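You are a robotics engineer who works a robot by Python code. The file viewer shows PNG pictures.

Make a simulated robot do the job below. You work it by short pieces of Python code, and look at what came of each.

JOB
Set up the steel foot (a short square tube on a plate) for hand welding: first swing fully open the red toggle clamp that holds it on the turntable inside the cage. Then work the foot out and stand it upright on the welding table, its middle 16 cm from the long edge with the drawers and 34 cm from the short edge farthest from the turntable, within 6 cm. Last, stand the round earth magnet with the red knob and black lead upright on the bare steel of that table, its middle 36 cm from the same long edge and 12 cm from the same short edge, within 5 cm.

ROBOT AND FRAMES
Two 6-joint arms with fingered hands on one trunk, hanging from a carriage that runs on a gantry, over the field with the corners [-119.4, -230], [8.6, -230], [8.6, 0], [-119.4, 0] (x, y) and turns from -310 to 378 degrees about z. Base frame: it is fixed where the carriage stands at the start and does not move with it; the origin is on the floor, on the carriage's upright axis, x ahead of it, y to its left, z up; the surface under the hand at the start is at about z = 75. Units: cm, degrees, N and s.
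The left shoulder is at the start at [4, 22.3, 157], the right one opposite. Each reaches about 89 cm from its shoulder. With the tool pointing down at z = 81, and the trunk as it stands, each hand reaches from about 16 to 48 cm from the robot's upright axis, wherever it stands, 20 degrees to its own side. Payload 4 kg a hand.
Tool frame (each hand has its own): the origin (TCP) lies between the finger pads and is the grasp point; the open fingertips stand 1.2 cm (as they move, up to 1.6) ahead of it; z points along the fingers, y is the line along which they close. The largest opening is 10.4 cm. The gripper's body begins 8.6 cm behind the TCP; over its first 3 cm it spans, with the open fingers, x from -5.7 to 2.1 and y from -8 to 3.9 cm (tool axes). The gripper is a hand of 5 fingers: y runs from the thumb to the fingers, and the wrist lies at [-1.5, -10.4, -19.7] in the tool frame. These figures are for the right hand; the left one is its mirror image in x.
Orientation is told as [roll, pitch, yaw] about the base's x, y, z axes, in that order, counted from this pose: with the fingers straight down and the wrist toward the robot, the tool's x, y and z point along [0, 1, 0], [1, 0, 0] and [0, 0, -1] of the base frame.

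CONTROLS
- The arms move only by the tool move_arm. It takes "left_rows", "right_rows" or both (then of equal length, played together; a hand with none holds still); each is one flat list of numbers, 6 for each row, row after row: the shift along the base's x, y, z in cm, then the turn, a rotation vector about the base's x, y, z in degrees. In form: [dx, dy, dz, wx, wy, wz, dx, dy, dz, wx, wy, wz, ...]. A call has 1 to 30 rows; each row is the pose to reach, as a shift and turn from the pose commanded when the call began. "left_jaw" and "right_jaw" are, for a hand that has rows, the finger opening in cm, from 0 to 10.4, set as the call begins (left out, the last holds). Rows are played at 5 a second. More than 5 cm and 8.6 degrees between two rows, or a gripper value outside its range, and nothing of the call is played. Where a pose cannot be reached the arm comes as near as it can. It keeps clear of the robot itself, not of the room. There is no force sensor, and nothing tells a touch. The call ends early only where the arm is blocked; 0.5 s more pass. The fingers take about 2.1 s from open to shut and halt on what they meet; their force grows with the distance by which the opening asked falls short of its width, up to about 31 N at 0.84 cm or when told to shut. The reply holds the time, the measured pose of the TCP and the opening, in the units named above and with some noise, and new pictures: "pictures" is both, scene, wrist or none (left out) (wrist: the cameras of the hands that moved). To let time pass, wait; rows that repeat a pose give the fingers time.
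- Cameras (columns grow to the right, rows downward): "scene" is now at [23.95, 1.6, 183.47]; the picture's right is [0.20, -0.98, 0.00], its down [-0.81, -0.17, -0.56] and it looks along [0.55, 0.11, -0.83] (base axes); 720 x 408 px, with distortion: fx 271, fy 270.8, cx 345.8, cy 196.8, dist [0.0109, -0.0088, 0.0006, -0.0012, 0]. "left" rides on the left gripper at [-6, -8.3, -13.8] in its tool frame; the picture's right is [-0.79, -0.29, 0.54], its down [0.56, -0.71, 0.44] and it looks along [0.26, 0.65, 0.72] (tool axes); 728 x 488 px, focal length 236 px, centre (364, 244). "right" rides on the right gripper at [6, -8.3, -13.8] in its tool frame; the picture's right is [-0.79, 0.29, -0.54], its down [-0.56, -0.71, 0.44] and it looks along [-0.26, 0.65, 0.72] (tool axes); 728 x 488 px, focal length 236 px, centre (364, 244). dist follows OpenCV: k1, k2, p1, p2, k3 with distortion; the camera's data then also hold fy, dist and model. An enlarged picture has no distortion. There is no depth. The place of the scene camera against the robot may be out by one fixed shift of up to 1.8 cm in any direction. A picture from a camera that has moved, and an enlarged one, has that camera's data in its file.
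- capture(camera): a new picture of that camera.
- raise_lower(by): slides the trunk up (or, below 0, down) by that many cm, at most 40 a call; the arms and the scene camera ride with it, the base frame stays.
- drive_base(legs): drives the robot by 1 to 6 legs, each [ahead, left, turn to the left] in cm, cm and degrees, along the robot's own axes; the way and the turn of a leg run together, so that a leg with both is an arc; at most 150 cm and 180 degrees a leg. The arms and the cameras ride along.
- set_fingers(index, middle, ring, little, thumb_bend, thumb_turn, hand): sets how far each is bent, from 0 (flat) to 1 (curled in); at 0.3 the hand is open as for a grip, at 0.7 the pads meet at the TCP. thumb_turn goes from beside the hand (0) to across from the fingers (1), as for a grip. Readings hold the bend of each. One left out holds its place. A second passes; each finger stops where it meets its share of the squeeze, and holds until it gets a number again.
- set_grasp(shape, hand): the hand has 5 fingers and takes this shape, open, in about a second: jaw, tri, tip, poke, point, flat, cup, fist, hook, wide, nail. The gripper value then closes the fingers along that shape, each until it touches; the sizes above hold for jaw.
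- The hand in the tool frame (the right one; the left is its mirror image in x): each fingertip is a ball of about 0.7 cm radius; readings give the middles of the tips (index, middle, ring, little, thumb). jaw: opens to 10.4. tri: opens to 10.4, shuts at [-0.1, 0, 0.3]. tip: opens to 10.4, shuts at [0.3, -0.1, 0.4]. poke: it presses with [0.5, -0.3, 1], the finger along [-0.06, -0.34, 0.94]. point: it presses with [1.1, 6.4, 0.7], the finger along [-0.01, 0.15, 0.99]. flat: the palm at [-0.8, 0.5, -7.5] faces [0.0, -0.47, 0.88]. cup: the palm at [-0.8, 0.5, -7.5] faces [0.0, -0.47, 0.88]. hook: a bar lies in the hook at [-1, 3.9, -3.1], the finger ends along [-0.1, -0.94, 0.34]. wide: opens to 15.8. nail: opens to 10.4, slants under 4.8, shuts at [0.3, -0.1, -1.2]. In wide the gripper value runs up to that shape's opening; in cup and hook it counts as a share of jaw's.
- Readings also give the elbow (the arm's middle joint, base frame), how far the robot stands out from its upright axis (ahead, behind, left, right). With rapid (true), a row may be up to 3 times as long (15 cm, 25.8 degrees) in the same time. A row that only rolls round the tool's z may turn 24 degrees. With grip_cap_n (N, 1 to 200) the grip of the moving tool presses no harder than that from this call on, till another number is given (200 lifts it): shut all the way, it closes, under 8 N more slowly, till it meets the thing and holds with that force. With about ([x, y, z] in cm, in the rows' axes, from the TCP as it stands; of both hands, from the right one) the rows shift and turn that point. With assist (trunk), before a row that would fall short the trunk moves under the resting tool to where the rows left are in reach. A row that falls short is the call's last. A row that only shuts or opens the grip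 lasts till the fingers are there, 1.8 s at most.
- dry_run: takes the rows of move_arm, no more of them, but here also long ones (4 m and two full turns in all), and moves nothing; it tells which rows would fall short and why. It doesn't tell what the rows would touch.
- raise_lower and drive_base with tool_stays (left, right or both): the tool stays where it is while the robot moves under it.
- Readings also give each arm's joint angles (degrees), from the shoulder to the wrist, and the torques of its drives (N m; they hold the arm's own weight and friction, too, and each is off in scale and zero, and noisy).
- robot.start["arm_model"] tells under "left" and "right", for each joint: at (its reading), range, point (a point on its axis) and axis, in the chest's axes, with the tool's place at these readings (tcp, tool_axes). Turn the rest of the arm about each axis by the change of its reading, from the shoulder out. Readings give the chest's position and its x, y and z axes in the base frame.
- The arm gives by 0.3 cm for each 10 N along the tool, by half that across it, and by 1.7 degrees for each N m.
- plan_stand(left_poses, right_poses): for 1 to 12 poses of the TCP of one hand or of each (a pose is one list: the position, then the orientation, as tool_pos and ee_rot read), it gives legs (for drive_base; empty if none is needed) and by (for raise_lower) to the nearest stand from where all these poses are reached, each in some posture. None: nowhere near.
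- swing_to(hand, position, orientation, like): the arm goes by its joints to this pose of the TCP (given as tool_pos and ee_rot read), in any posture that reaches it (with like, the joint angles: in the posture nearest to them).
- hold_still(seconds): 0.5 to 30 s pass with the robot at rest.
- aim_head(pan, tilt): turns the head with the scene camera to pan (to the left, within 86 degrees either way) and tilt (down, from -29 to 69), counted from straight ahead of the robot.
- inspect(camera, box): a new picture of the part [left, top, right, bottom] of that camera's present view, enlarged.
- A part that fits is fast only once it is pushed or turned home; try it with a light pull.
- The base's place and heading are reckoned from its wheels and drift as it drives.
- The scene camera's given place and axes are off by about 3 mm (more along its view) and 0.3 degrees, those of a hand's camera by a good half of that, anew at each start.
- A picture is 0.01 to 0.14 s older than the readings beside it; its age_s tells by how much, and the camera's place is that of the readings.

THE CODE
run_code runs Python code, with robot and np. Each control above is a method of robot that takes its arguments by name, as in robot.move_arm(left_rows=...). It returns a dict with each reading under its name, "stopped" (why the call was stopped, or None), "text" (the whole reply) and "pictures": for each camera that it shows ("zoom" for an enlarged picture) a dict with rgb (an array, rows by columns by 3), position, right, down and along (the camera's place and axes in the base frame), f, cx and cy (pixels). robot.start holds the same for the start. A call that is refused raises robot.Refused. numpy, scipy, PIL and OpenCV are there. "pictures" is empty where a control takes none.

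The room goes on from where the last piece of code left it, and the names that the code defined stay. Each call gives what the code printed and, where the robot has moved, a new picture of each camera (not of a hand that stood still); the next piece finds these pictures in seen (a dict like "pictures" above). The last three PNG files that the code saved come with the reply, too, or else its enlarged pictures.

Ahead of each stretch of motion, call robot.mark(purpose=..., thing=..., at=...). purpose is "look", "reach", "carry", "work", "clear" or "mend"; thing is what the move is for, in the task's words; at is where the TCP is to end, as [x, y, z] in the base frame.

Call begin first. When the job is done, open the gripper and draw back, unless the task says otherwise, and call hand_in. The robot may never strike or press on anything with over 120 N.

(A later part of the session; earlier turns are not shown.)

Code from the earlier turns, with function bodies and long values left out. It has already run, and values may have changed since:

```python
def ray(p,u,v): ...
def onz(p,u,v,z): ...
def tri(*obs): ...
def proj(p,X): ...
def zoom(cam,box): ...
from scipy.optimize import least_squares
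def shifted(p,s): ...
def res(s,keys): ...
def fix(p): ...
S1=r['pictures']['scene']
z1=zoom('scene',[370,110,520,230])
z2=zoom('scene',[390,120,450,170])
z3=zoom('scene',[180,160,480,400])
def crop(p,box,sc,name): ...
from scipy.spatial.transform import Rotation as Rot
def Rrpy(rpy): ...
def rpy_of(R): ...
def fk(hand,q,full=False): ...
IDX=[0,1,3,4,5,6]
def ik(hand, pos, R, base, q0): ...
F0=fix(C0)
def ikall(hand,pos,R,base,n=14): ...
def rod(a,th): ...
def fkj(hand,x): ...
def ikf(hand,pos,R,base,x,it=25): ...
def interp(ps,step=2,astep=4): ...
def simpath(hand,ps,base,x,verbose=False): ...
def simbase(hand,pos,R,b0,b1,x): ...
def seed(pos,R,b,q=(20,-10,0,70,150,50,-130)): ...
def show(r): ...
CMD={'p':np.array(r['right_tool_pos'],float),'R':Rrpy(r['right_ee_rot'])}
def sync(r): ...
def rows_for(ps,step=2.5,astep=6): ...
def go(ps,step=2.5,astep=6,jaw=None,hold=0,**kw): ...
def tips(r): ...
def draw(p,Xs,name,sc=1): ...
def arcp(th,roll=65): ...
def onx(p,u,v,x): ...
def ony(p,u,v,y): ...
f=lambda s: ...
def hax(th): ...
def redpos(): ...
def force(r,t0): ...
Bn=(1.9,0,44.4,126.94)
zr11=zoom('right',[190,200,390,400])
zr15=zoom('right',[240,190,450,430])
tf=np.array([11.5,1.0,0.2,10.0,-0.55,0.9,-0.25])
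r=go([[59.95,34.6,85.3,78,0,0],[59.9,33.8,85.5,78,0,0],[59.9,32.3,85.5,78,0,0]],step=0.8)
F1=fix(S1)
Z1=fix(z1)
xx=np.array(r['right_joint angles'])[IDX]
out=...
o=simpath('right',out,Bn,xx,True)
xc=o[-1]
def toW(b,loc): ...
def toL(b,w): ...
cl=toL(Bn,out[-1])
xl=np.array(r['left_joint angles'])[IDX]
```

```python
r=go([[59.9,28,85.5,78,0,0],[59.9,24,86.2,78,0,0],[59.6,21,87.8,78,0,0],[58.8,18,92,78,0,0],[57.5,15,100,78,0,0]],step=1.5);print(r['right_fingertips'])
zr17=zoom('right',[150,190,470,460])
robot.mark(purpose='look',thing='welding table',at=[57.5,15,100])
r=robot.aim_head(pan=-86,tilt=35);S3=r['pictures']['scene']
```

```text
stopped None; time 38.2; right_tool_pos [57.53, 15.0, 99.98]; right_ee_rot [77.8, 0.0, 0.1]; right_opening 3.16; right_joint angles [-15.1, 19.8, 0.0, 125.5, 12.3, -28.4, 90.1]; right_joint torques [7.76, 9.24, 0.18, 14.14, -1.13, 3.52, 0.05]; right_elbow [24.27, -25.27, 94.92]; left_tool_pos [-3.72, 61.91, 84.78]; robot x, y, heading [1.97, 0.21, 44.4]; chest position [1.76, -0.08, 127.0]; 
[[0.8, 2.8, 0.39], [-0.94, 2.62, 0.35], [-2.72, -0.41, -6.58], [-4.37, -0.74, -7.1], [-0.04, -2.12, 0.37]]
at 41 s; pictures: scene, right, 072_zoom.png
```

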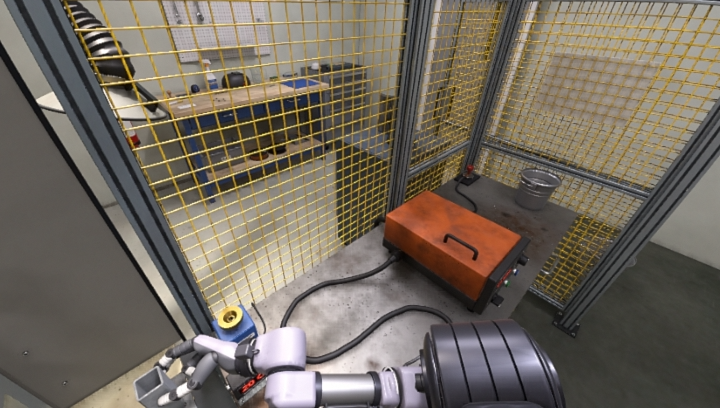

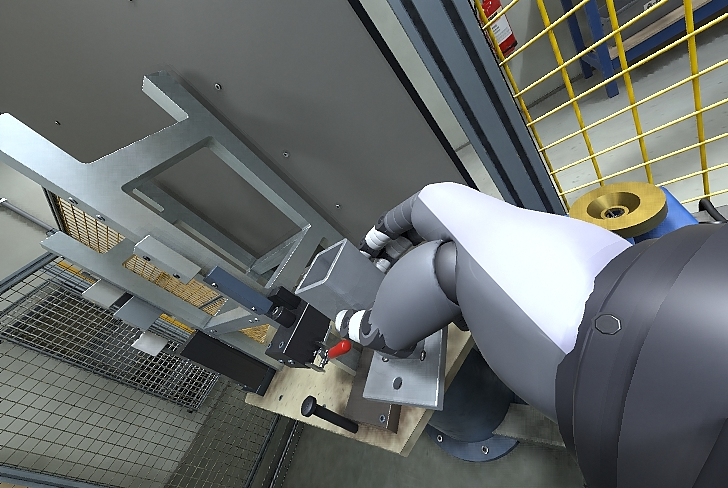

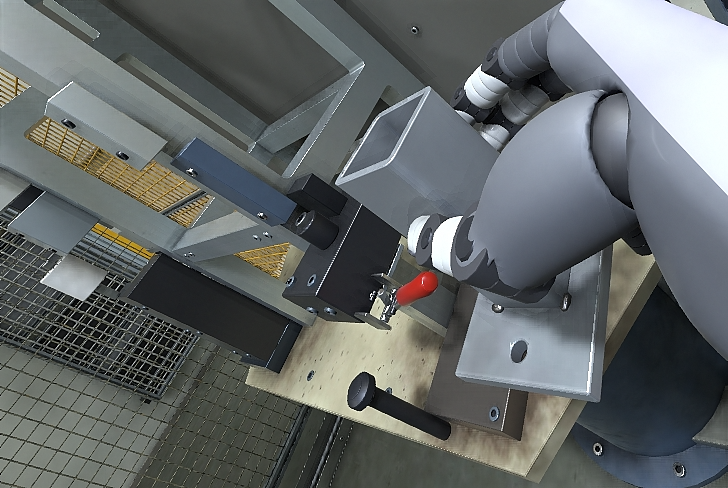

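```python
def fitpose(p,model,uv,X0):
    f=lambda v:np.concatenate([proj(p,Rot.from_rotvec(v[3:]).apply(m)+v[:3])-u for m,u in zip(model,np.array(uv,float))])
    s=least_squares(f,list(X0)+[0,0,0]);return s.x[:3].round(2),np.degrees(s.x[3:]).round(1),np.abs(s.fun).max().round(1)
a=1.85
model=[(a,-a,10),(-a,-a,10),(-a,a,10),(a,a,10),(-4.92,3.45,0),(-4.92,-3.45,0),(-3.75,0,0)]
print(fitpose(zr17,model,[(430,87),(385,166),(336,183),(375,117),(457,374),(588,394),(519,351)],(58,15.5,93)))
print('ref',fitpose(zr11,[model[i] for i in (0,1,2,4,5,6)]+[(4.92,-3.45,0),(3.75,0,0)],[(322,198),(268,284),(243,293),(369,461),(456,477),(419,439),(534,257),(480,285)],(60,35,78)))
print('plate bottom',onx(zr11,468,487,55.42),onx(zr11,456,477,55.42),onx(zr15,546,433,55.42),onx(zr15,556,443,55.42))
z6=zoom('scene',[370,170,560,330]);z7=zoom('scene',[440,145,600,245])
```

```text
(array([57.69, 15.87, 93.24]), array([-2.4,  1.5, -0.8]), np.float64(2.4))
ref (array([60.44, 35.86, 77.9 ]), array([-0.6, -0.4, -0.7]), np.float64(5.6))
plate bottom [55.42       32.74249055 76.94655058] [55.42       32.03882349 78.20286883] [55.42       32.17616643 78.25710784] [55.42       32.37985857 77.31443555]
at 41 s; pictures: 075_zoom.png, 076_zoom.png
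```

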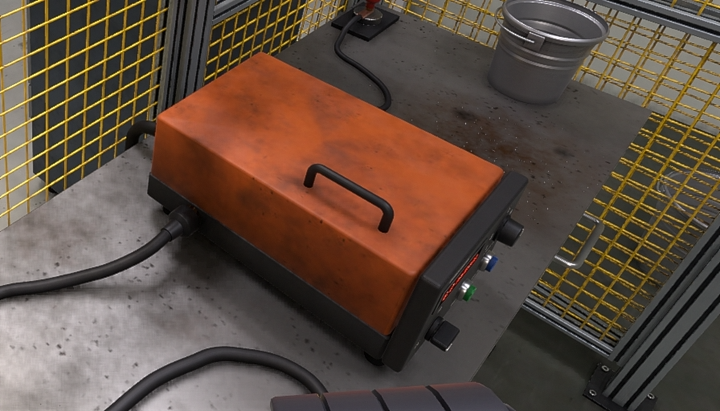

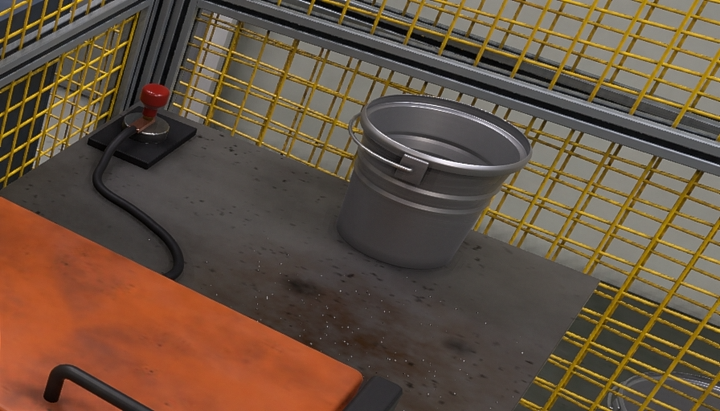

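```python
sh=np.array([0.3,-0.1,-1.0]);Z6=shifted(z6,sh);Z7=shifted(z7,sh);Z3=fix(z3);Z2=fix(z2)
print('welder top',tri((Z6,157,115),(Z3,376,77)),tri((Z6,260,53),(Z3,435,25)),tri((Z6,504,171),(Z3,560,96)),tri((Z6,413,277),(Z3,510,170)))
print('handle',tri((Z6,316,168),(Z3,459,112)),tri((Z6,389,208),(Z3,495,133)))
print('can rim',tri((Z7,445,131),(Z1,462,122)),'corner',tri((Z7,599,279),(Z1,563,214)),onz(Z7,599,279,75))
print('knob top',tri((Z7,155,90),(Z2,337,114)),'disc',tri((Z7,147,124),(Z2,325,176)))
print('pad',tri((Z7,148,163),(Z2,323,262)),tri((Z7,197,129),(Z2,416,169)),tri((Z7,88,138),(Z2,221,210)))
xc=np.array(r['right_joint angles'])[IDX];cl=toL((1.76,-0.08,44.4),[57.5,15,100,78,0,0]);print(np.round(cl,1))
res_=[]
for cz in (133,138):
  for h in (-30,-15,0):
    for bx in (-15,-5,5):
      for by in (-70,-80,-90):
        for dy in (-30,-44):
          b=(bx,by,h,cz);yaw=h+dy
          c0=toW(b,cl);c0[2]=100+cz-127
          zt=rod([0,0,1],np.radians(yaw))@[0,1,0]
          o=simpath('right',[c0,[38.5,-113,92,78,0,yaw],[38.5,-113,82.7,78,0,yaw],[38.5-8*zt[0],-113-8*zt[1],86,78,0,yaw]],b,xc)
          if o[0]<0.2: res_.append((float(o[1]),float(o[3]),b,yaw,np.round(c0).tolist()))
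for a_ in sorted(res_,reverse=True)[:16]:print(a_)
```

```text
welder top (array([ 71.24, -61.06,  90.88]), [0.28, 0.28]) (array([ 69.8 , -84.3 ,  92.43]), [0.13, 0.13]) (array([ 32.35, -83.91,  92.97]), [0.11, 0.11]) (array([ 32.14, -60.1 ,  91.45]), [0.32, 0.32])
handle (array([ 47.36, -62.5 ,  96.19]), [0.02, 0.02]) (array([ 38.28, -63.26,  95.79]), [0.1, 0.1])
can rim (array([  42.79, -138.81,   89.75]), [0.01, 0.01]) corner (array([  23.71, -149.4 ,   73.71]), [0.06, 0.06]) [  23.61279876 -146.99649132   75.        ]
knob top (array([  75.76, -138.1 ,   81.87]), [0.0, 0.0]) disc (array([  75.03, -136.93,   77.24]), [0.01, 0.01])
pad (array([  70.77, -130.03,   75.75]), [0.0, 0.0]) (array([  71.16, -144.84,   75.06]), [0.06, 0.06]) (array([  80.05, -131.07,   75.03]), [0.01, 0.01])
[ 50.4 -28.2 100.   78.    0.  -44.4]
(2.92, 22.1, (-15, -70, -15, 133), -45, [26.0, -110.0, 106.0, 78.0, 0.0, -59.0])
(2.87, 9.8, (-5, -80, -30, 133), -60, [25.0, -130.0, 106.0, 78.0, 0.0, -74.0])
(2.68, 21.3, (-15, -90, 0, 138), -30, [35.0, -118.0, 111.0, 78.0, 0.0, -44.0])
(2.68, 13.3, (-15, -90, -15, 133), -45, [26.0, -130.0, 106.0, 78.0, 0.0, -59.0])
(2.67, 21.1, (-15, -80, -15, 133), -45, [26.0, -120.0, 106.0, 78.0, 0.0, -59.0])
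(2.66, 21.1, (-15, -90, 0, 133), -30, [35.0, -118.0, 106.0, 78.0, 0.0, -44.0])
(2.65, 20.6, (-5, -70, -30, 133), -60, [25.0, -120.0, 106.0, 78.0, 0.0, -74.0])
(2.54, 20.8, (-5, -70, -30, 138), -60, [25.0, -120.0, 111.0, 78.0, 0.0, -74.0])
(2.54, 16.2, (-5, -90, -15, 133), -45, [36.0, -130.0, 106.0, 78.0, 0.0, -59.0])
(2.53, 20.6, (-5, -80, -15, 138), -45, [36.0, -120.0, 111.0, 78.0, 0.0, -59.0])
(2.53, 20.5, (5, -70, -30, 138), -60, [35.0, -120.0, 111.0, 78.0, 0.0, -74.0])
(2.49, 21.2, (-15, -80, -15, 138), -45, [26.0, -120.0, 111.0, 78.0, 0.0, -59.0])
(2.48, 21.8, (-5, -70, -15, 133), -45, [36.0, -110.0, 106.0, 78.0, 0.0, -59.0])
(2.42, 5.1, (5, -90, -30, 138), -60, [35.0, -140.0, 111.0, 78.0, 0.0, -74.0])
(2.39, 19.3, (5, -80, -30, 138), -60, [35.0, -130.0, 111.0, 78.0, 0.0, -74.0])
(2.36, 19.5, (-5, -90, -15, 138), -45, [36.0, -130.0, 111.0, 78.0, 0.0, -59.0])
at 41 s; pictures: none, as the robot has not moved
```

```python
def leg(cur,tgt):
    d=tgt[2]-cur[2];half=np.radians(d)/2;k=np.sin(half)/half if abs(half)>1e-6 else 1
    v=rod([0,0,1],-(np.radians(cur[2])+half))@np.array([tgt[0]-cur[0],tgt[1]-cur[1],0])/k
    return [round(float(v[0]),2),round(float(v[1]),2),round(float(d),2)]
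L=leg(r['robot x, y, heading'],(-10,-76,-15));print(L)
robot.mark(purpose='carry',thing='steel foot',at=[38.6,-113.5,82.7])
r=robot.raise_lower(by=11);show(r)
r=robot.drive_base(legs=[L]);show(r);sync(r)
r=robot.aim_head(pan=-22,tilt=50);S4=r['pictures']['scene']
```

```text
[-32.34, -73.95, -59.4]
stopped None; time 42.7; right_tool_pos [57.5, 15.23, 110.96]; right_ee_rot [77.9, 0.0, 0.1]; right_opening 3.13; right_joint angles [-15.0, 19.6, 0.0, 125.4, 12.4, -28.3, 89.8]; right_joint torques [8.58, 8.63, 0.23, 14.16, -1.14, 3.27, -0.02]; right_elbow [24.22, -25.22, 105.83]; left_tool_pos [-3.9, 62.04, 95.69]; robot x, y, heading [1.96, 0.21, 44.4]; chest position [1.61, -0.03, 137.99]; 
stopped None; time 47.3; right_tool_pos [29.59, -117.17, 111.07]; right_ee_rot [77.8, 0.0, -60.1]; right_opening 3.13; right_joint angles [-15.0, 19.7, 0.0, 125.5, 12.4, -28.4, 89.9]; right_joint torques [7.85, 9.21, 0.19, 14.11, -1.11, 3.49, 0.02]; right_elbow [-21.79, -108.69, 106.07]; left_tool_pos [39.78, -40.72, 95.63]; robot x, y, heading [-11.21, -76.38, -15.9]; chest position [-11.21, -76.36, 138.04];
at 49 s; pictures: scene, right, left
```

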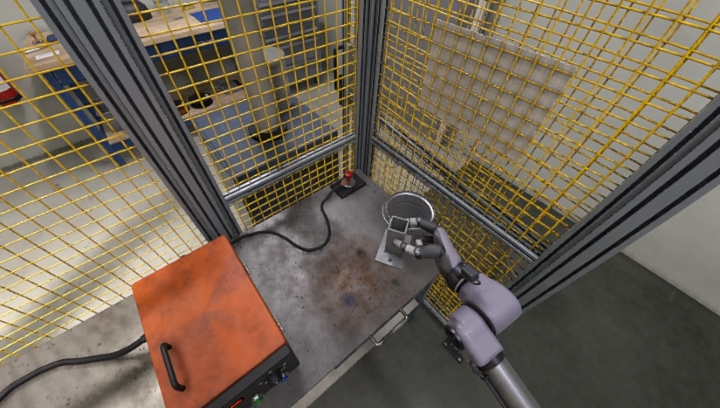

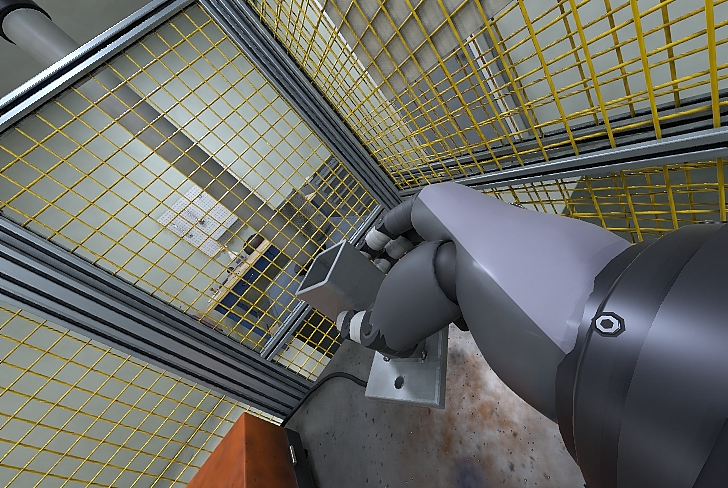

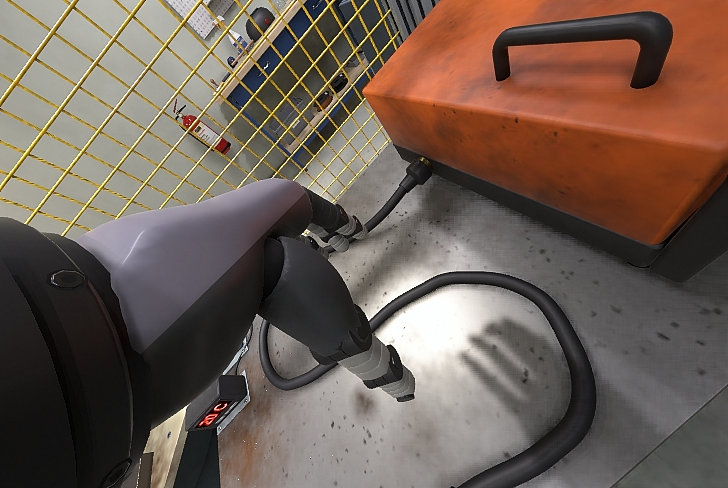

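```python
z8=zoom('scene',[280,230,460,408]);z9=zoom('scene',[310,160,430,230]);z10=zoom('scene',[350,185,470,300])
```

```text
at 49 s; pictures: 081_zoom.png, 082_zoom.png, 083_zoom.png
```

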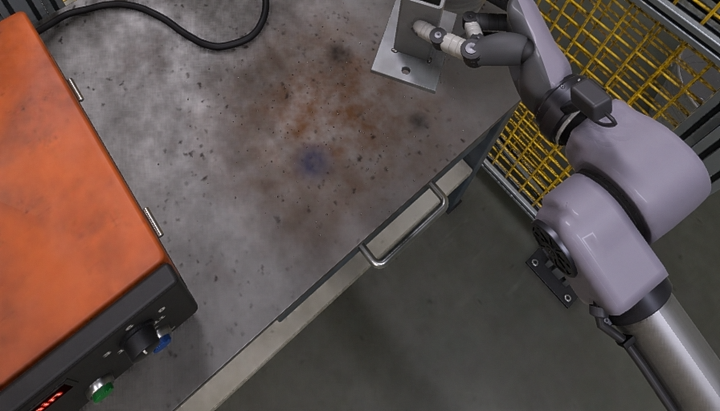

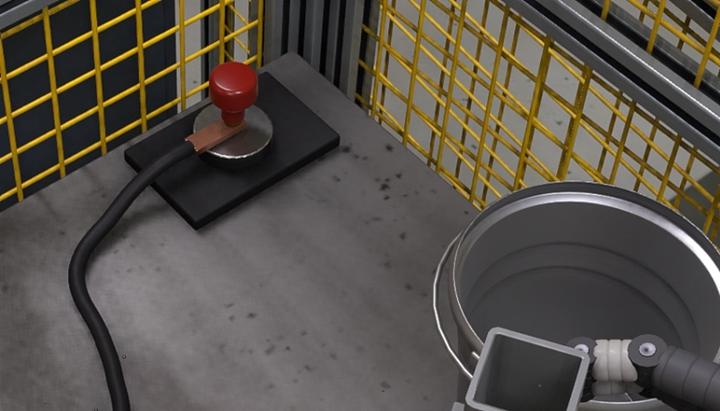

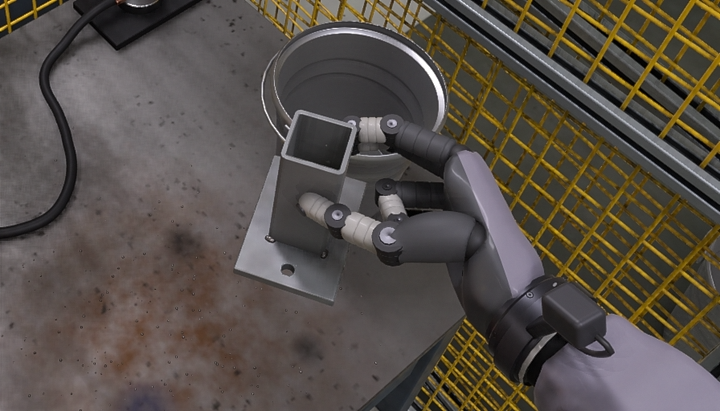

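```python
sh4=rod([0,0,1],np.radians(-16))@np.array([0.3,-0.2,-1.0])
Z8,Z9,Z10=[shifted(z,sh4) for z in (z8,z9,z10)]
print('foot by scene',fitpose(Z10,[rod([0,0,1],np.radians(-60))@m for m in model],[(356,126),(342,174),(281,157),(297,111),(235,268),(332,302),(287,269)],(30,-117,104)))
Rn=Rrpy(r['right_ee_rot']);Rg=Rrpy([77.8,0,0.1]);off_t=Rg.T@(np.array([57.69,15.87,93.24])-[57.53,15.0,99.98]);print('by hand',r['right_tool_pos']+Rn@off_t)
print('long edge',[onz(Z8,u,v,75).round(1) for u,v in[(174,411),(277,319),(430,183),(518,103)]])
print('far edge',[onz(Z9,u,v,75).round(1) for u,v in[(291,52),(370,113),(478,209)]],onz(Z10,466,318,75))
print('back edge',[onz(Z9,u,v,75).round(1) for u,v in[(0,212),(120,148)]])
print('pad',[onz(Z9,u,v,76).round(1) for u,v in[(125,151),(195,220),(339,135),(266,72)]])
print('disc',onz(Z9,233,130,78),'knob',onz(Z9,233,75,82.3))
print('can',onz(Z10,360,88,90),onz(Z10,263,95,89))
```

```text
foot by scene (array([  30.68, -116.79,  104.39]), array([-1.1,  1.3,  0.7]), np.float64(1.8))
by hand [  30.41447178 -116.88647513  104.32      ]
long edge [array([ 23. , -77.2,  75. ]), array([ 23. , -91.5,  75. ]), array([  22.9, -117.6,   75. ]), array([  23.1, -136.3,   75. ])]
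far edge [array([  80.5, -147.9,   75. ]), array([  71.5, -148.4,   75. ]), array([  59.3, -148.2,   75. ])] [  22.90077467 -136.88015086   75.        ]
back edge [array([  80.7, -120.3,   75. ]), array([  80.4, -131. ,   75. ])]
pad [array([  79.2, -130.6,   76. ]), array([  70.6, -130.7,   76. ]), array([  70.6, -144.4,   76. ]), array([  79.2, -144.3,   76. ])]
disc [  74.43556312 -137.18224132   78.        ] knob [  75.58759822 -138.05339975   82.3       ]
can [  42.43612039 -138.83825474   90.        ] [  48.04962141 -131.50161311   89.        ]
at 49 s; pictures: none, as the robot has not moved
```

```python
Bn=(-11.2,-76.36,-15.9,138.04);xc=np.array(r['right_joint angles'])[IDX]
cur=list(CMD['p'])+list(rpy_of(CMD['R']))
P1=[[36,-115.2,100,79,0,-48],[38.2,-114.6,88,79.8,0,-44],[38.2,-114.6,84.0,79.8,0,-44]]
o=simpath('right',[cur]+P1+[[38.2,-114.6,82.5,79.8,0,-44]],Bn,xc,True);print(o)
d=robot.dry_run(right_rows=rows_for(P1,2.5)[0]);print(d['text'])
```

```text
[  36.  -115.2  100. ] [ 79.   0. -48.] [ -4.  17. 103.  61. -24.  39.] 0.0 3.87 elbow [ -15. -109.  105.] wr [  14. -121.  102.]
[  38.2 -114.6   88. ] [ 80.   0. -44.] [  8.  17.  68. 113. -31. -18.] 0.0 3.22 elbow [  -9. -111.  106.] wr [  17. -121.   90.]
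[  38.2 -114.6   84. ] [ 80.  -0. -44.] [ 15.  16.  49. 127. -38. -36.] 0.01 3.16 elbow [  -5. -111.  107.] wr [  17. -121.   86.]
[  38.2 -114.6   82.5] [ 80.  -0. -44.] [ 19.  16.  38. 131. -43. -44.] 0.02 2.43 elbow [  -3. -112.  108.] wr [  17. -121.   85.]
(np.float64(0.02), np.float64(2.43), np.float64(10.9), np.float64(21.4), array([ 19.04702498,  15.86174668,  38.27979394, 131.18105649,
       -42.76555727, -43.54124199]))
every row is in reach
right fingertips at the last pose, as now bent (base frame): [[40.5, -116.1, 84.7], [40.2, -116.3, 82.9], [33.0, -119.3, 82.5], [32.3, -119.6, 81.0], [36.8, -112.9, 83.9]]
at 49 s; pictures: scene
```

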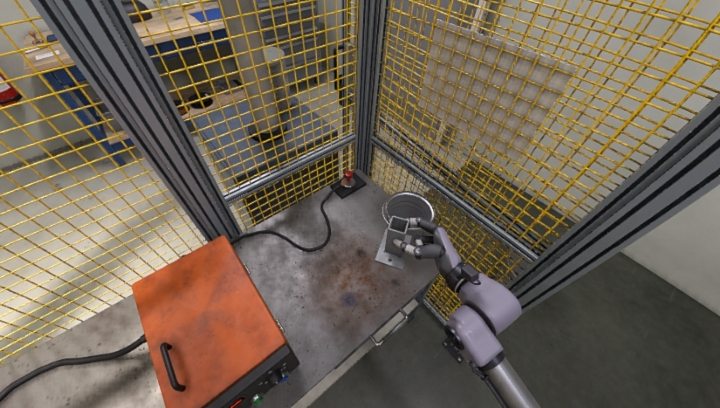

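```python
robot.mark(purpose='carry',thing='steel foot',at=[38.2,-114.6,82.7])
r=go([[36,-115.2,100,79,0,-48],[38.1,-114.6,90,79.8,0,-44],[38.2,-114.6,87.5,79.8,0,-44],[38.2,-114.6,85.7,79.8,0,-44],[38.2,-114.6,84.5,79.8,0,-44],[38.2,-114.6,83.8,79.8,0,-44]],step=2.2);t_load=np.array(r['right_joint torques'])
z11=zoom('scene',[300,240,420,330]);zr18=zoom('right',[270,220,470,440])
```

```text
stopped None; time 52.6; right_tool_pos [38.22, -114.65, 83.79]; right_ee_rot [79.5, 0.0, -44.2]; right_opening 3.11; right_joint angles [14.8, 16.1, 0.0, 49.0, 126.4, -37.8, -36.2]; right_joint torques [16.22, 7.96, 0.31, 11.91, 2.22, -2.12, 0.04]; right_elbow [-5.25, -111.51, 106.78]; left_tool_pos [39.78, -40.73, 95.64]; robot x, y, heading [-11.22, -76.4, -15.9]; chest position [-11.21, -76.37, 138.04];
at 53 s; pictures: scene, right, 087_zoom.png, 088_zoom.png
```

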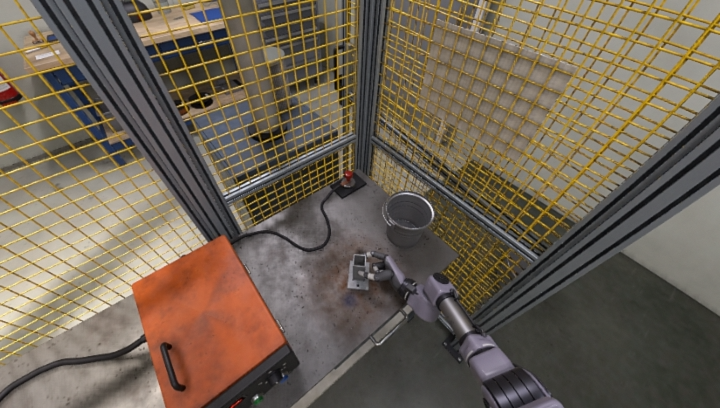

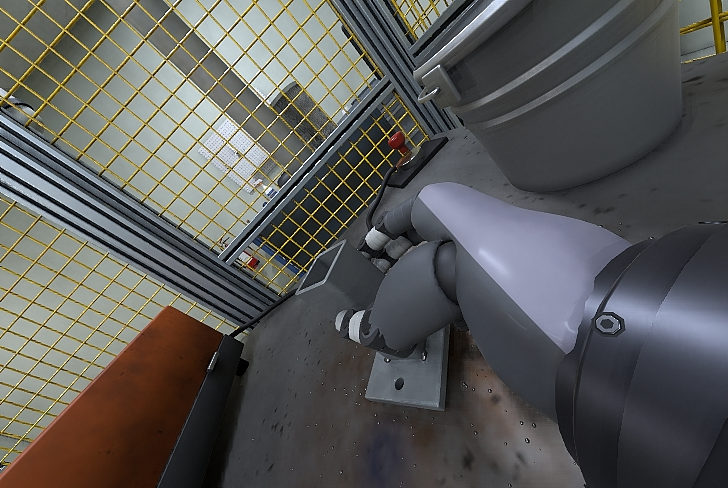

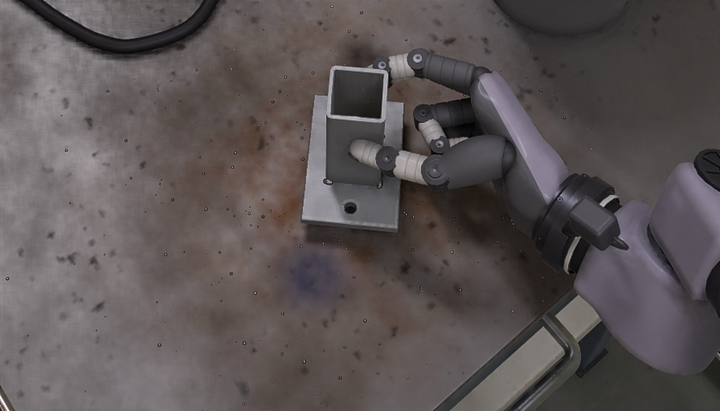

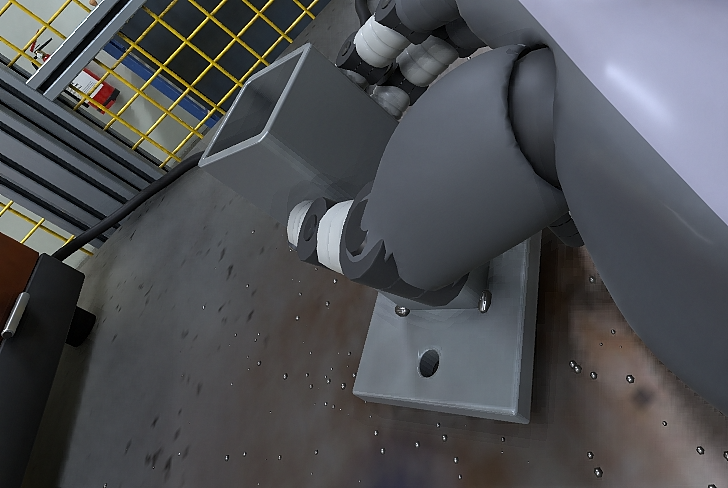

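```python
zr19=zoom('right',[355,115,475,200]);z12=zoom('scene',[370,180,490,290])
print(fitpose(zr18,[rod([0,0,1],np.radians(-44))@m for m in model],[(309,43),(268,137),(199,165),(246,80),(353,392),(515,414),(429,363)],(38.9,-114,77)))
r=go([[38.2,-114.6,83.3,79.8,0,-44],[38.2,-114.6,82.9,79.8,0,-44],[38.2,-114.6,82.55,79.8,0,-44]],step=1);print(force(r,t_load))
```

```text
(array([  39.02, -113.99,   76.95]), array([0.1, 0.5, 0.7]), np.float64(2.6))
stopped None; time 54.2; right_tool_pos [38.17, -114.47, 82.53]; right_ee_rot [79.6, -0.2, -44.1]; right_opening 3.11; right_joint angles [18.6, 15.7, 0.0, 39.5, 130.7, -42.0, -43.2]; right_joint torques [15.38, 7.77, 0.21, 9.37, 1.82, -1.58, -0.07]; right_elbow [-2.81, -111.49, 107.71]; left_tool_pos [39.77, -40.75, 95.64]; robot x, y, heading [-11.22, -76.4, -15.9]; chest position [-11.22, -76.39, 138.05]; 
[ 0.7 -0.3 -3.7]
at 54 s; pictures: scene, right, 090_zoom.png, 091_zoom.png
```

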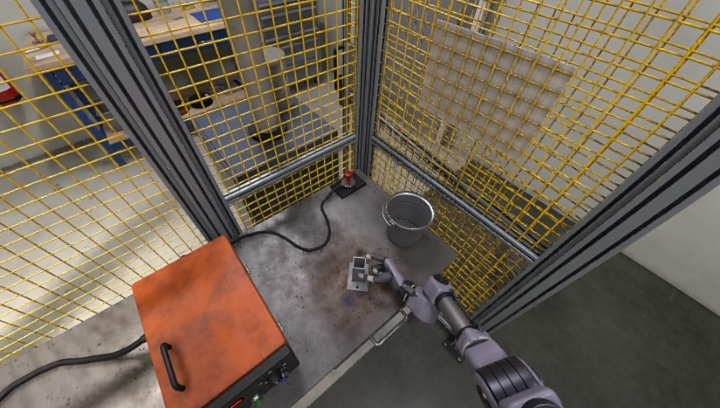

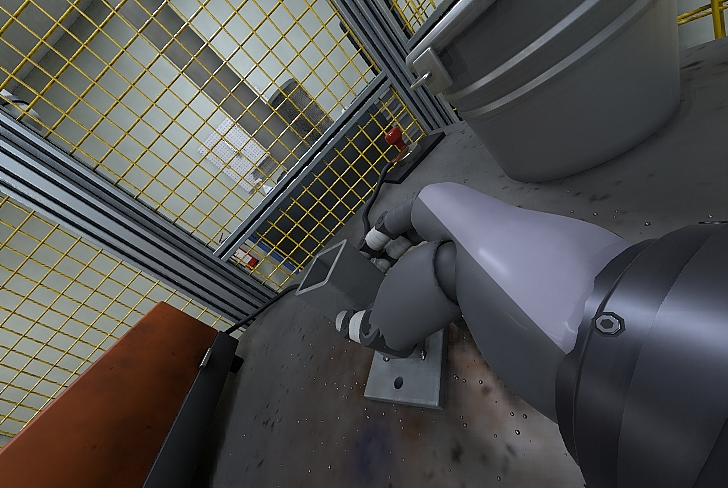

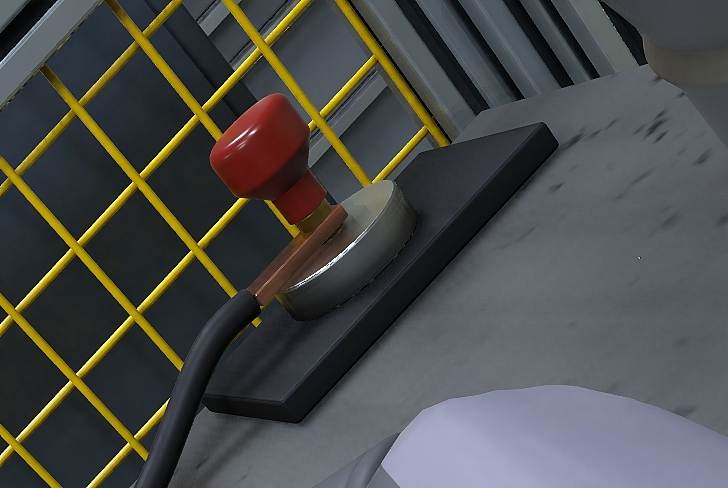

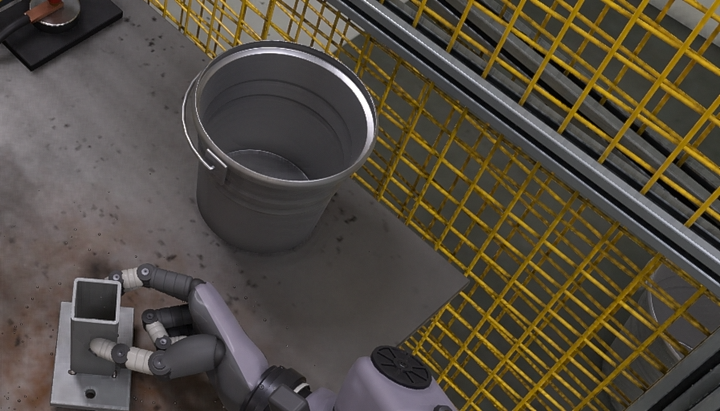

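```python
print('knob centre',tri((zr19,261,147),(Z9,233,86)))
print('disc top',tri((zr19,335,237),(Z9,233,130)))
print('pad',tri((zr19,287,403),(Z9,195,220)),tri((zr19,544,122),(Z9,339,135)))
print('lug',tri((zr19,253,297),(Z9,194,146)))
K=tri((zr19,261,147),(Z9,233,86))[0]
d9=(K-Z9['position'])@Z9['along'];print('knob dia',48*d9/Z9['f'],'disc dia',78*d9/Z9['f'])
d19=(K-zr19['position'])@zr19['along'];print('scale',d19/zr19['f'])
draw(zr19,[[K[0],K[1],z] for z in np.arange(76,84.1,1)],'a.png')
Z12=shifted(z12,sh4)
print('corner',onz(Z12,472,283,75),'can base',[onz(Z12,u,v,75).round(1) for u,v in[(197,205),(250,252),(312,232)]])
print('can rim',[onz(Z12,u,v,89.7).round(1) for u,v in[(195,105),(270,41),(377,115),(295,188)]],'bail',onz(Z12,183,110,87))
```

```text
knob centre (array([  75.02, -137.64,   81.89]), [0.02, 0.02])
disc top (array([  74.87, -137.62,   77.41]), [0.08, 0.08])
pad (array([  70.91, -130.94,   75.55]), [0.05, 0.05]) (array([  70.61, -144.53,   75.89]), [0.09, 0.09])
lug (array([  74.78, -133.77,   78.21]), [0.04, 0.04])
knob dia 3.4869567406392634 disc dia 5.666304703538803
scale 0.03774942983751846
corner [  22.9138697  -148.23618445   75.        ] can base [array([  45.8, -133.3,   75. ]), array([  38.6, -133.7,   75. ]), array([  36.4, -140.2,   75. ])]
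can rim [array([  48.2, -132.9,   89.7]), array([  49.4, -144.2,   89.7]), array([  37. , -145.4,   89.7]), array([  36.2, -133.5,   89.7])] bail [  49.78969722 -133.28950333   87.        ]
at 54 s; pictures: a.png
```

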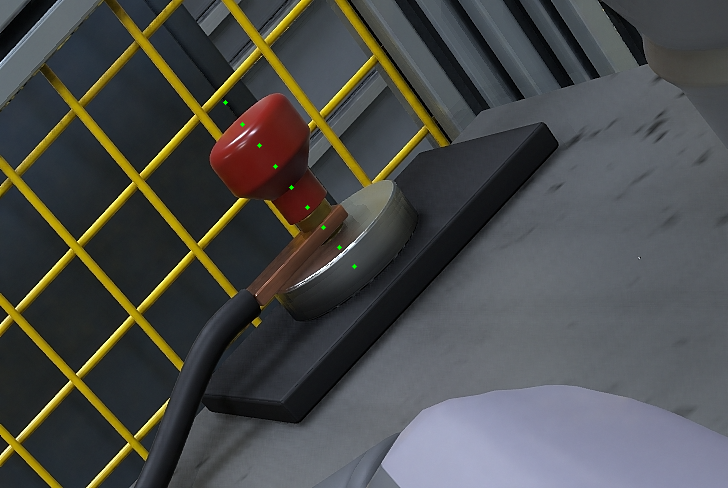

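```python
xc=np.array(r['right_joint angles'])[IDX]
cur=[38.2,-114.6,82.4,79.8,0,-44]
ret=[cur,[35.2,-117.7,84,79,0,-44],[34,-118.5,92,70,0,-50],[36,-117,101,35,0,-62],[38,-118,104,5,0,-70]]
o=simpath('right',ret,Bn,xc,True);print(o[:4]);xr=o[-1];cl=toL(Bn,ret[-1])
res_=[]
for cz in (138,134,130):
  for h in (0,10,20):
    for by in (-97,-103,-109):
      for yp in (-35,-50):
          b=(7.5,by,h,cz);c0=toW(b,cl);c0[2]+=cz-138
          pth=[c0,[75,-137.6,88,0,0,yp],[75,-137.6,81.2,0,0,yp],[75,-137.6,85,0,0,yp],[59.8,-136.2,84,0,0,-75],[59.8,-136.2,80.3,0,0,-75],[59.8,-134,98,0,0,-75]]
          o=simpath('right',pth,b,xr)
          if o[0]<0.2: res_.append((float(o[1]),float(o[3]),b,yp,np.round(c0).tolist(),np.round(toW(b,[39.3,48.3,cz-42.4,0,0,0])[:3]).tolist()))
for a_ in sorted(res_,reverse=True)[:20]:print(a_)
```

```text
[  35.2 -117.7   84. ] [ 79.   0. -44.] [ 12.  20.  51. 129. -40. -35.] 0.0 3.51 elbow [  -8. -113.  107.] wr [  14. -125.   86.]
[  34.  -118.5   92. ] [ 70.  -0. -50.] [ -4.  19.  93.  65. -22.  29.] 0.0 3.35 elbow [ -16. -110.  105.] wr [  13. -123.   97.]
[  36. -117.  101.] [ 35.   0. -62.] [  8.  -2. 109.  -9. -68.  57.] 0.0 9.4 elbow [  -6. -100.  104.] wr [  20. -114.  116.]
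[  38. -118.  104.] [  5.   0. -70.] [ 28. -12.  89. -39. -90.  50.] 0.0 11.01 elbow [  6. -97. 110.] wr [  31. -109.  124.]
(np.float64(0.02), np.float64(2.69), np.float64(15.8), np.float64(11.0))
(9.37, 0.0, (7.5, -103, 10, 130), -35, [70.0, -119.0, 96.0, 5.0, 0.0, -44.0], [38.0, -49.0, 88.0])
(9.3, 2.1, (7.5, -109, 10, 130), -35, [70.0, -125.0, 96.0, 5.0, 0.0, -44.0], [38.0, -55.0, 88.0])
(8.63, 2.1, (7.5, -109, 10, 130), -50, [70.0, -125.0, 96.0, 5.0, 0.0, -44.0], [38.0, -55.0, 88.0])
(8.59, 0.0, (7.5, -103, 10, 130), -50, [70.0, -119.0, 96.0, 5.0, 0.0, -44.0], [38.0, -49.0, 88.0])
(8.38, 2.6, (7.5, -109, 20, 138), -35, [72.0, -114.0, 104.0, 5.0, 0.0, -34.0], [28.0, -50.0, 96.0])
(8.11, 4.9, (7.5, -103, 10, 134), -35, [70.0, -119.0, 100.0, 5.0, 0.0, -44.0], [38.0, -49.0, 92.0])
(8.1, 6.8, (7.5, -109, 10, 134), -35, [70.0, -125.0, 100.0, 5.0, 0.0, -44.0], [38.0, -55.0, 92.0])
(7.83, 2.6, (7.5, -109, 20, 138), -50, [72.0, -114.0, 104.0, 5.0, 0.0, -34.0], [28.0, -50.0, 96.0])
(7.8, 2.0, (7.5, -103, 20, 138), -35, [72.0, -108.0, 104.0, 5.0, 0.0, -34.0], [28.0, -44.0, 96.0])
(7.65, 2.0, (7.5, -103, 20, 138), -50, [72.0, -108.0, 104.0, 5.0, 0.0, -34.0], [28.0, -44.0, 96.0])
(7.64, 4.4, (7.5, -97, 10, 134), -35, [70.0, -113.0, 100.0, 5.0, 0.0, -44.0], [38.0, -43.0, 92.0])
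(7.25, 3.9, (7.5, -109, 0, 130), -35, [66.0, -136.0, 96.0, 5.0, 0.0, -54.0], [47.0, -61.0, 88.0])
(7.22, 6.8, (7.5, -109, 10, 134), -50, [70.0, -125.0, 100.0, 5.0, 0.0, -44.0], [38.0, -55.0, 92.0])
(7.15, 9.3, (7.5, -103, 0, 130), -35, [66.0, -130.0, 96.0, 5.0, 0.0, -54.0], [47.0, -55.0, 88.0])
(7.11, 4.9, (7.5, -103, 10, 134), -50, [70.0, -119.0, 100.0, 5.0, 0.0, -44.0], [38.0, -49.0, 92.0])
(6.42, 8.1, (7.5, -97, 0, 130), -35, [66.0, -124.0, 96.0, 5.0, 0.0, -54.0], [47.0, -49.0, 88.0])
(6.4, 4.4, (7.5, -97, 10, 134), -50, [70.0, -113.0, 100.0, 5.0, 0.0, -44.0], [38.0, -43.0, 92.0])
(6.28, 11.7, (7.5, -109, 10, 138), -35, [70.0, -125.0, 104.0, 5.0, 0.0, -44.0], [38.0, -55.0, 96.0])
(6.05, 4.6, (7.5, -97, 20, 138), -35, [72.0, -102.0, 104.0, 5.0, 0.0, -34.0], [28.0, -38.0, 96.0])
(6.05, 4.6, (7.5, -97, 20, 138), -50, [72.0, -102.0, 104.0, 5.0, 0.0, -34.0], [28.0, -38.0, 96.0])
at 54 s; pictures: none, as the robot has not moved
```

```python
b=(7.5,-108,14,138);c0=toW(b,cl)
print(simpath('right',[c0,[75,-137.6,88,0,0,-42],[75,-137.6,81.2,0,0,-42],[75,-137.6,85,0,0,-42],[59.8,-136.2,84,0,0,-75],[59.8,-136.2,80.3,0,0,-75],[60,-131,98,0,0,-70]],b,xr,True)[:4])
r=go([[38.2,-114.55,82.35,79.8,0,-44]]);print(force(r,t_load))
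robot.mark(purpose='clear',thing='steel foot',at=[38,-118,104])
r=go([[38.2,-114.55,82.35,79.8,0,-44]],jaw=7.0);print(r['right_fingertips'])
r=go(ret[1:],step=2.2,astep=6.5)
z13=zoom('scene',[300,240,420,330])
```

```text
[  75.  -137.6   88. ] [  0.   0. -42.] [ 25.  11.  63. -21. -66.  58.] 0.0 9.41 elbow [  35. -131.  109.] wr [  66. -132.  108.]
[  75.  -137.6   81.2] [  0.   0. -42.] [ 28.  10.  45. -26. -52.  66.] 0.0 6.96 elbow [  36. -130.  109.] wr [  66. -132.  101.]
[  75.  -137.6   85. ] [  0.   0. -42.] [ 26.  10.  56. -23. -60.  61.] 0.0 8.56 elbow [  35. -130.  109.] wr [  66. -132.  105.]
[  59.8 -136.2   84. ] [  0.   0. -75.] [  7.   3.  80. -34. -87.  90.] 0.0 10.88 elbow [  24. -129.  104.] wr [  56. -126.  104.]
[  59.8 -136.2   80.3] [  0.   0. -75.] [  8.   3.  73. -35. -81.  94.] 0.0 10.36 elbow [  25. -128.  104.] wr [  56. -126.  100.]
[  60. -131.   98.] [  0.   0. -70.] [  13.   -4.   99.  -43. -104.   71.] 0.0 10.79 elbow [  26. -124.  105.] wr [  55. -122.  118.]
(np.float64(0.0), np.float64(6.96), np.float64(5.9), np.float64(11.3))
stopped None; time 54.8; right_tool_pos [38.34, -114.67, 82.46]; right_ee_rot [79.7, -0.4, -44.1]; right_opening 3.11; right_joint angles [19.2, 15.7, 0.0, 38.2, 131.3, -42.6, -44.2]; right_joint torques [12.69, 7.72, 0.2, 6.42, 1.04, -0.68, -0.23]; right_elbow [-3.01, -111.74, 107.5]; left_tool_pos [39.79, -40.75, 95.64]; robot x, y, heading [-11.23, -76.4, -15.9]; chest position [-11.2, -76.39, 138.05]; 
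[ 1.  -0.8 -9.5]
stopped None; time 57.4; right_tool_pos [38.15, -114.54, 82.2]; right_ee_rot [79.5, -0.1, -44.1]; right_opening 6.94; right_joint angles [19.4, 15.6, 0.0, 37.4, 131.4, -42.8, -44.4]; right_joint torques [12.66, 7.88, 0.21, 7.25, 1.14, -1.16, -0.3]; right_elbow [-3.0, -111.9, 107.55]; left_tool_pos [39.8, -40.76, 95.64]; robot x, y, heading [-11.22, -76.4, -15.9]; chest position [-11.2, -76.39, 138.04]; 
[[0.84, 4.13, 0.41], [-0.96, 4.26, 0.38], [-2.56, -0.71, -5.57], [-4.29, -1.0, -6.17], [-0.07, -4.4, 0.32]]
stopped None; time 61.4; right_tool_pos [38.06, -118.01, 103.84]; right_ee_rot [4.9, -0.1, -70.0]; right_opening 6.94; right_joint angles [27.9, -12.3, 0.0, 88.8, -38.9, -89.7, 49.5]; right_joint torques [15.67, -0.32, 0.25, 8.41, -1.02, 0.58, -0.24]; right_elbow [6.34, -97.19, 109.9]; left_tool_pos [39.78, -40.78, 95.8]; robot x, y, heading [-11.22, -76.4, -15.9]; chest position [-11.18, -76.41, 138.04];
at 61 s; pictures: scene, right, 097_zoom.png
```

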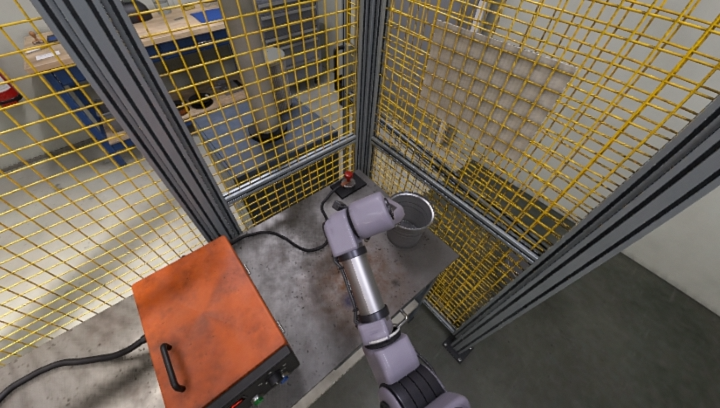

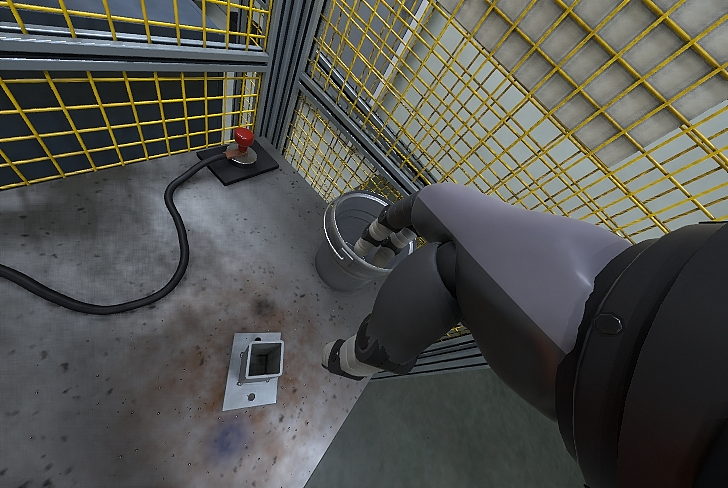

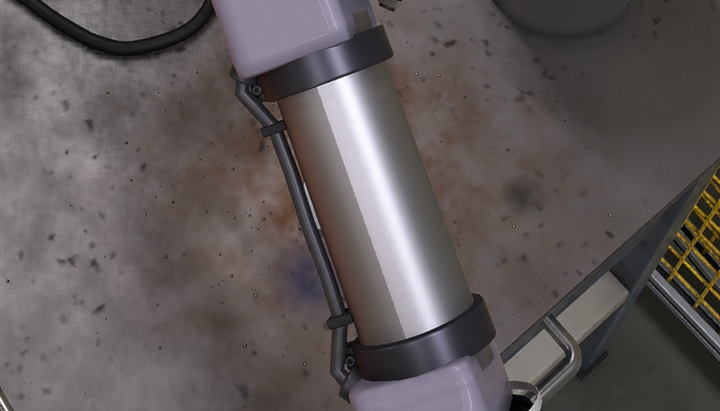

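```python
R5=seen['right']
c=np.array([onz(R5,u,v,75.7) for u,v in[(234,334),(281,332),(277,402),(222,410)]]);print(c.round(1),c.mean(0).round(1),'edge',onz(R5,304,487,75).round(1),onz(R5,368,383,75).round(1))
zr20=zoom('right',[180,105,320,205])
L=leg(r['robot x, y, heading'],(7.3,-108,14));print(L)
robot.mark(purpose='reach',thing='earth magnet',at=[75,-137.6,81.2])
r=robot.drive_base(legs=[L]);show(r);sync(r)
zr21=zoom('right',[150,150,450,420])
```

```text
[[  44.6 -115.    75.7]
 [  40.  -120.1   75.7]
 [  32.9 -113.4   75.7]
 [  37.8 -108.3   75.7]] [  38.8 -114.2   75.7] edge [  22.6 -109.5   75. ] [  22.6 -125.3   75. ]
[19.26, -31.65, 29.9]
stopped None; time 64.0; right_tool_pos [70.94, -119.21, 103.97]; right_ee_rot [5.0, 0.0, -39.8]; right_opening 6.94; right_joint angles [27.8, -12.3, 0.0, 88.9, -38.8, -89.6, 49.5]; right_joint torques [15.76, -0.05, 0.22, 8.54, -1.03, 0.51, -0.22]; right_elbow [32.82, -117.04, 109.81]; left_tool_pos [33.88, -51.75, 95.81]; robot x, y, heading [7.48, -108.02, 13.8]; chest position [7.5, -108.03, 137.98];
at 64 s; pictures: scene, right, left, 099_zoom.png, 101_zoom.png
```

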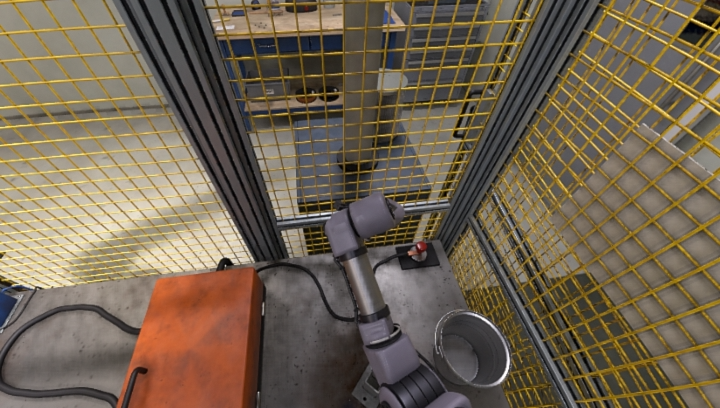

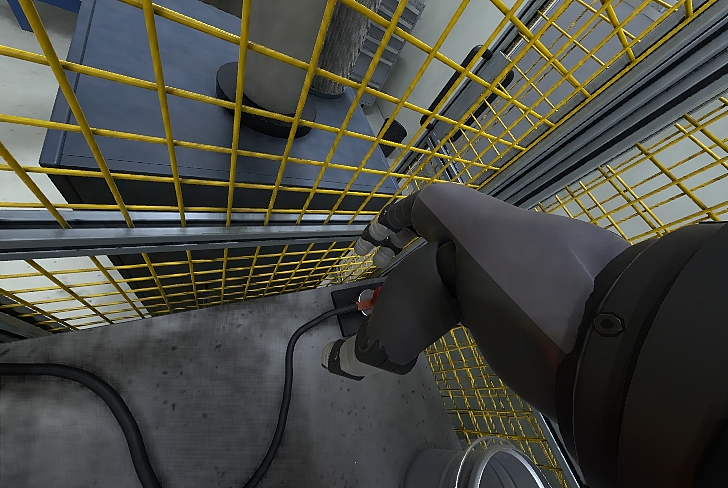

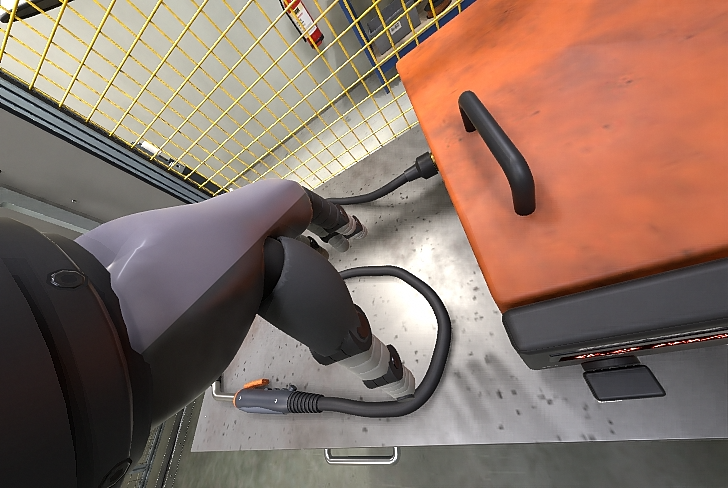

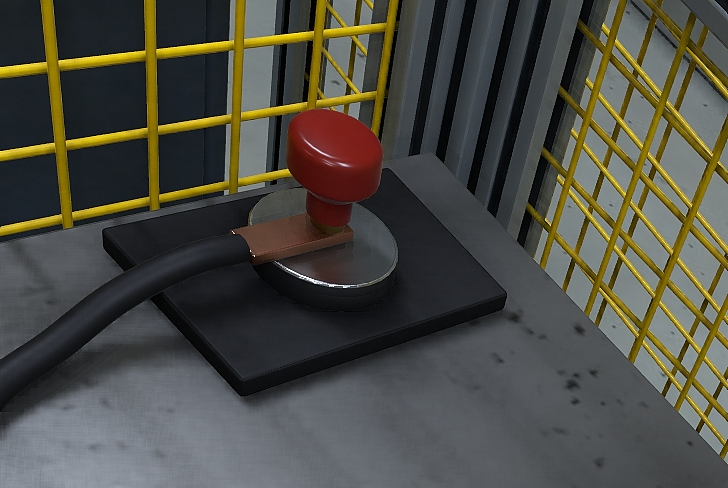

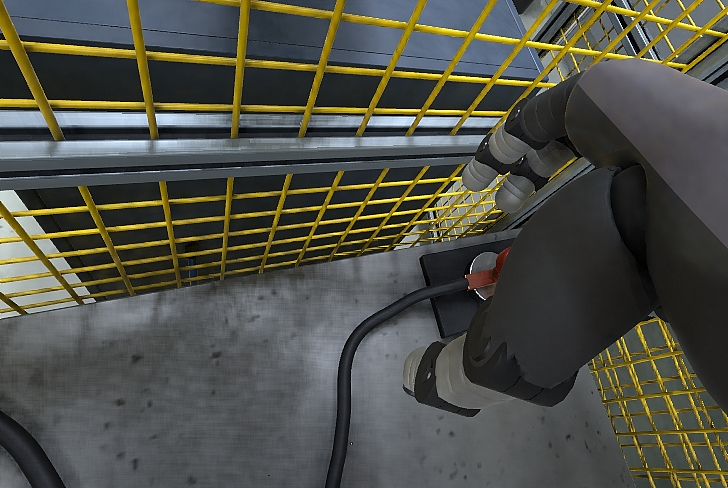

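```python
print('old frame: knob',tri((zr20,335,153),(zr19,261,147),(Z9,233,86)),'pad',tri((zr20,241,381),(zr19,287,403),(Z9,195,220)),tri((zr20,103,229),(Z9,125,151)))
print('new pad',onz(zr21,419,257,75.8),onz(zr21,443,338,75.8))
R6=seen['right'];z14=zoom('scene',[380,190,500,300]);sh5=rod([0,0,1],np.radians(14))@np.array([0.15,-0.2,-1.0]);Z14=shifted(z14,sh5)
for x in (81,82,83,84): print(x,onx(R5,150,62,x).round(1),onx(R6,200,232,x).round(1),onx(R5,150,70,x).round(1),onx(R6,200,247,x).round(1))
```

```text
old frame: knob (array([  74.49, -137.56,   82.01]), [0.43, 0.1, 0.37]) pad (array([  70.19, -130.79,   75.8 ]), [0.48, 0.01, 0.47]) (array([  84.53, -134.27,   69.06]), [0.16, 0.16])
new pad [  78.94727042 -130.71267618   75.8       ] [  70.15028995 -130.89912616   75.8       ]
81 [  81.  -126.8   91.3] [  81.  -110.1   96.5] [  81.  -126.6   90.2] [  81.  -110.    93.7]
82 [  82.  -127.2   90.6] [  82.  -110.1   94.8] [  82.  -127.1   89.5] [  82.  -110.    91.8]
83 [  83.  -127.7   90. ] [  83.  -110.1   93.2] [  83.  -127.5   88.8] [  83. -110.   90.]
84 [  84.  -128.1   89.3] [  84.  -110.1   91.6] [  84.  -127.9   88.1] [  84.  -110.    88.1]
at 64 s; pictures: 103_zoom.png
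```

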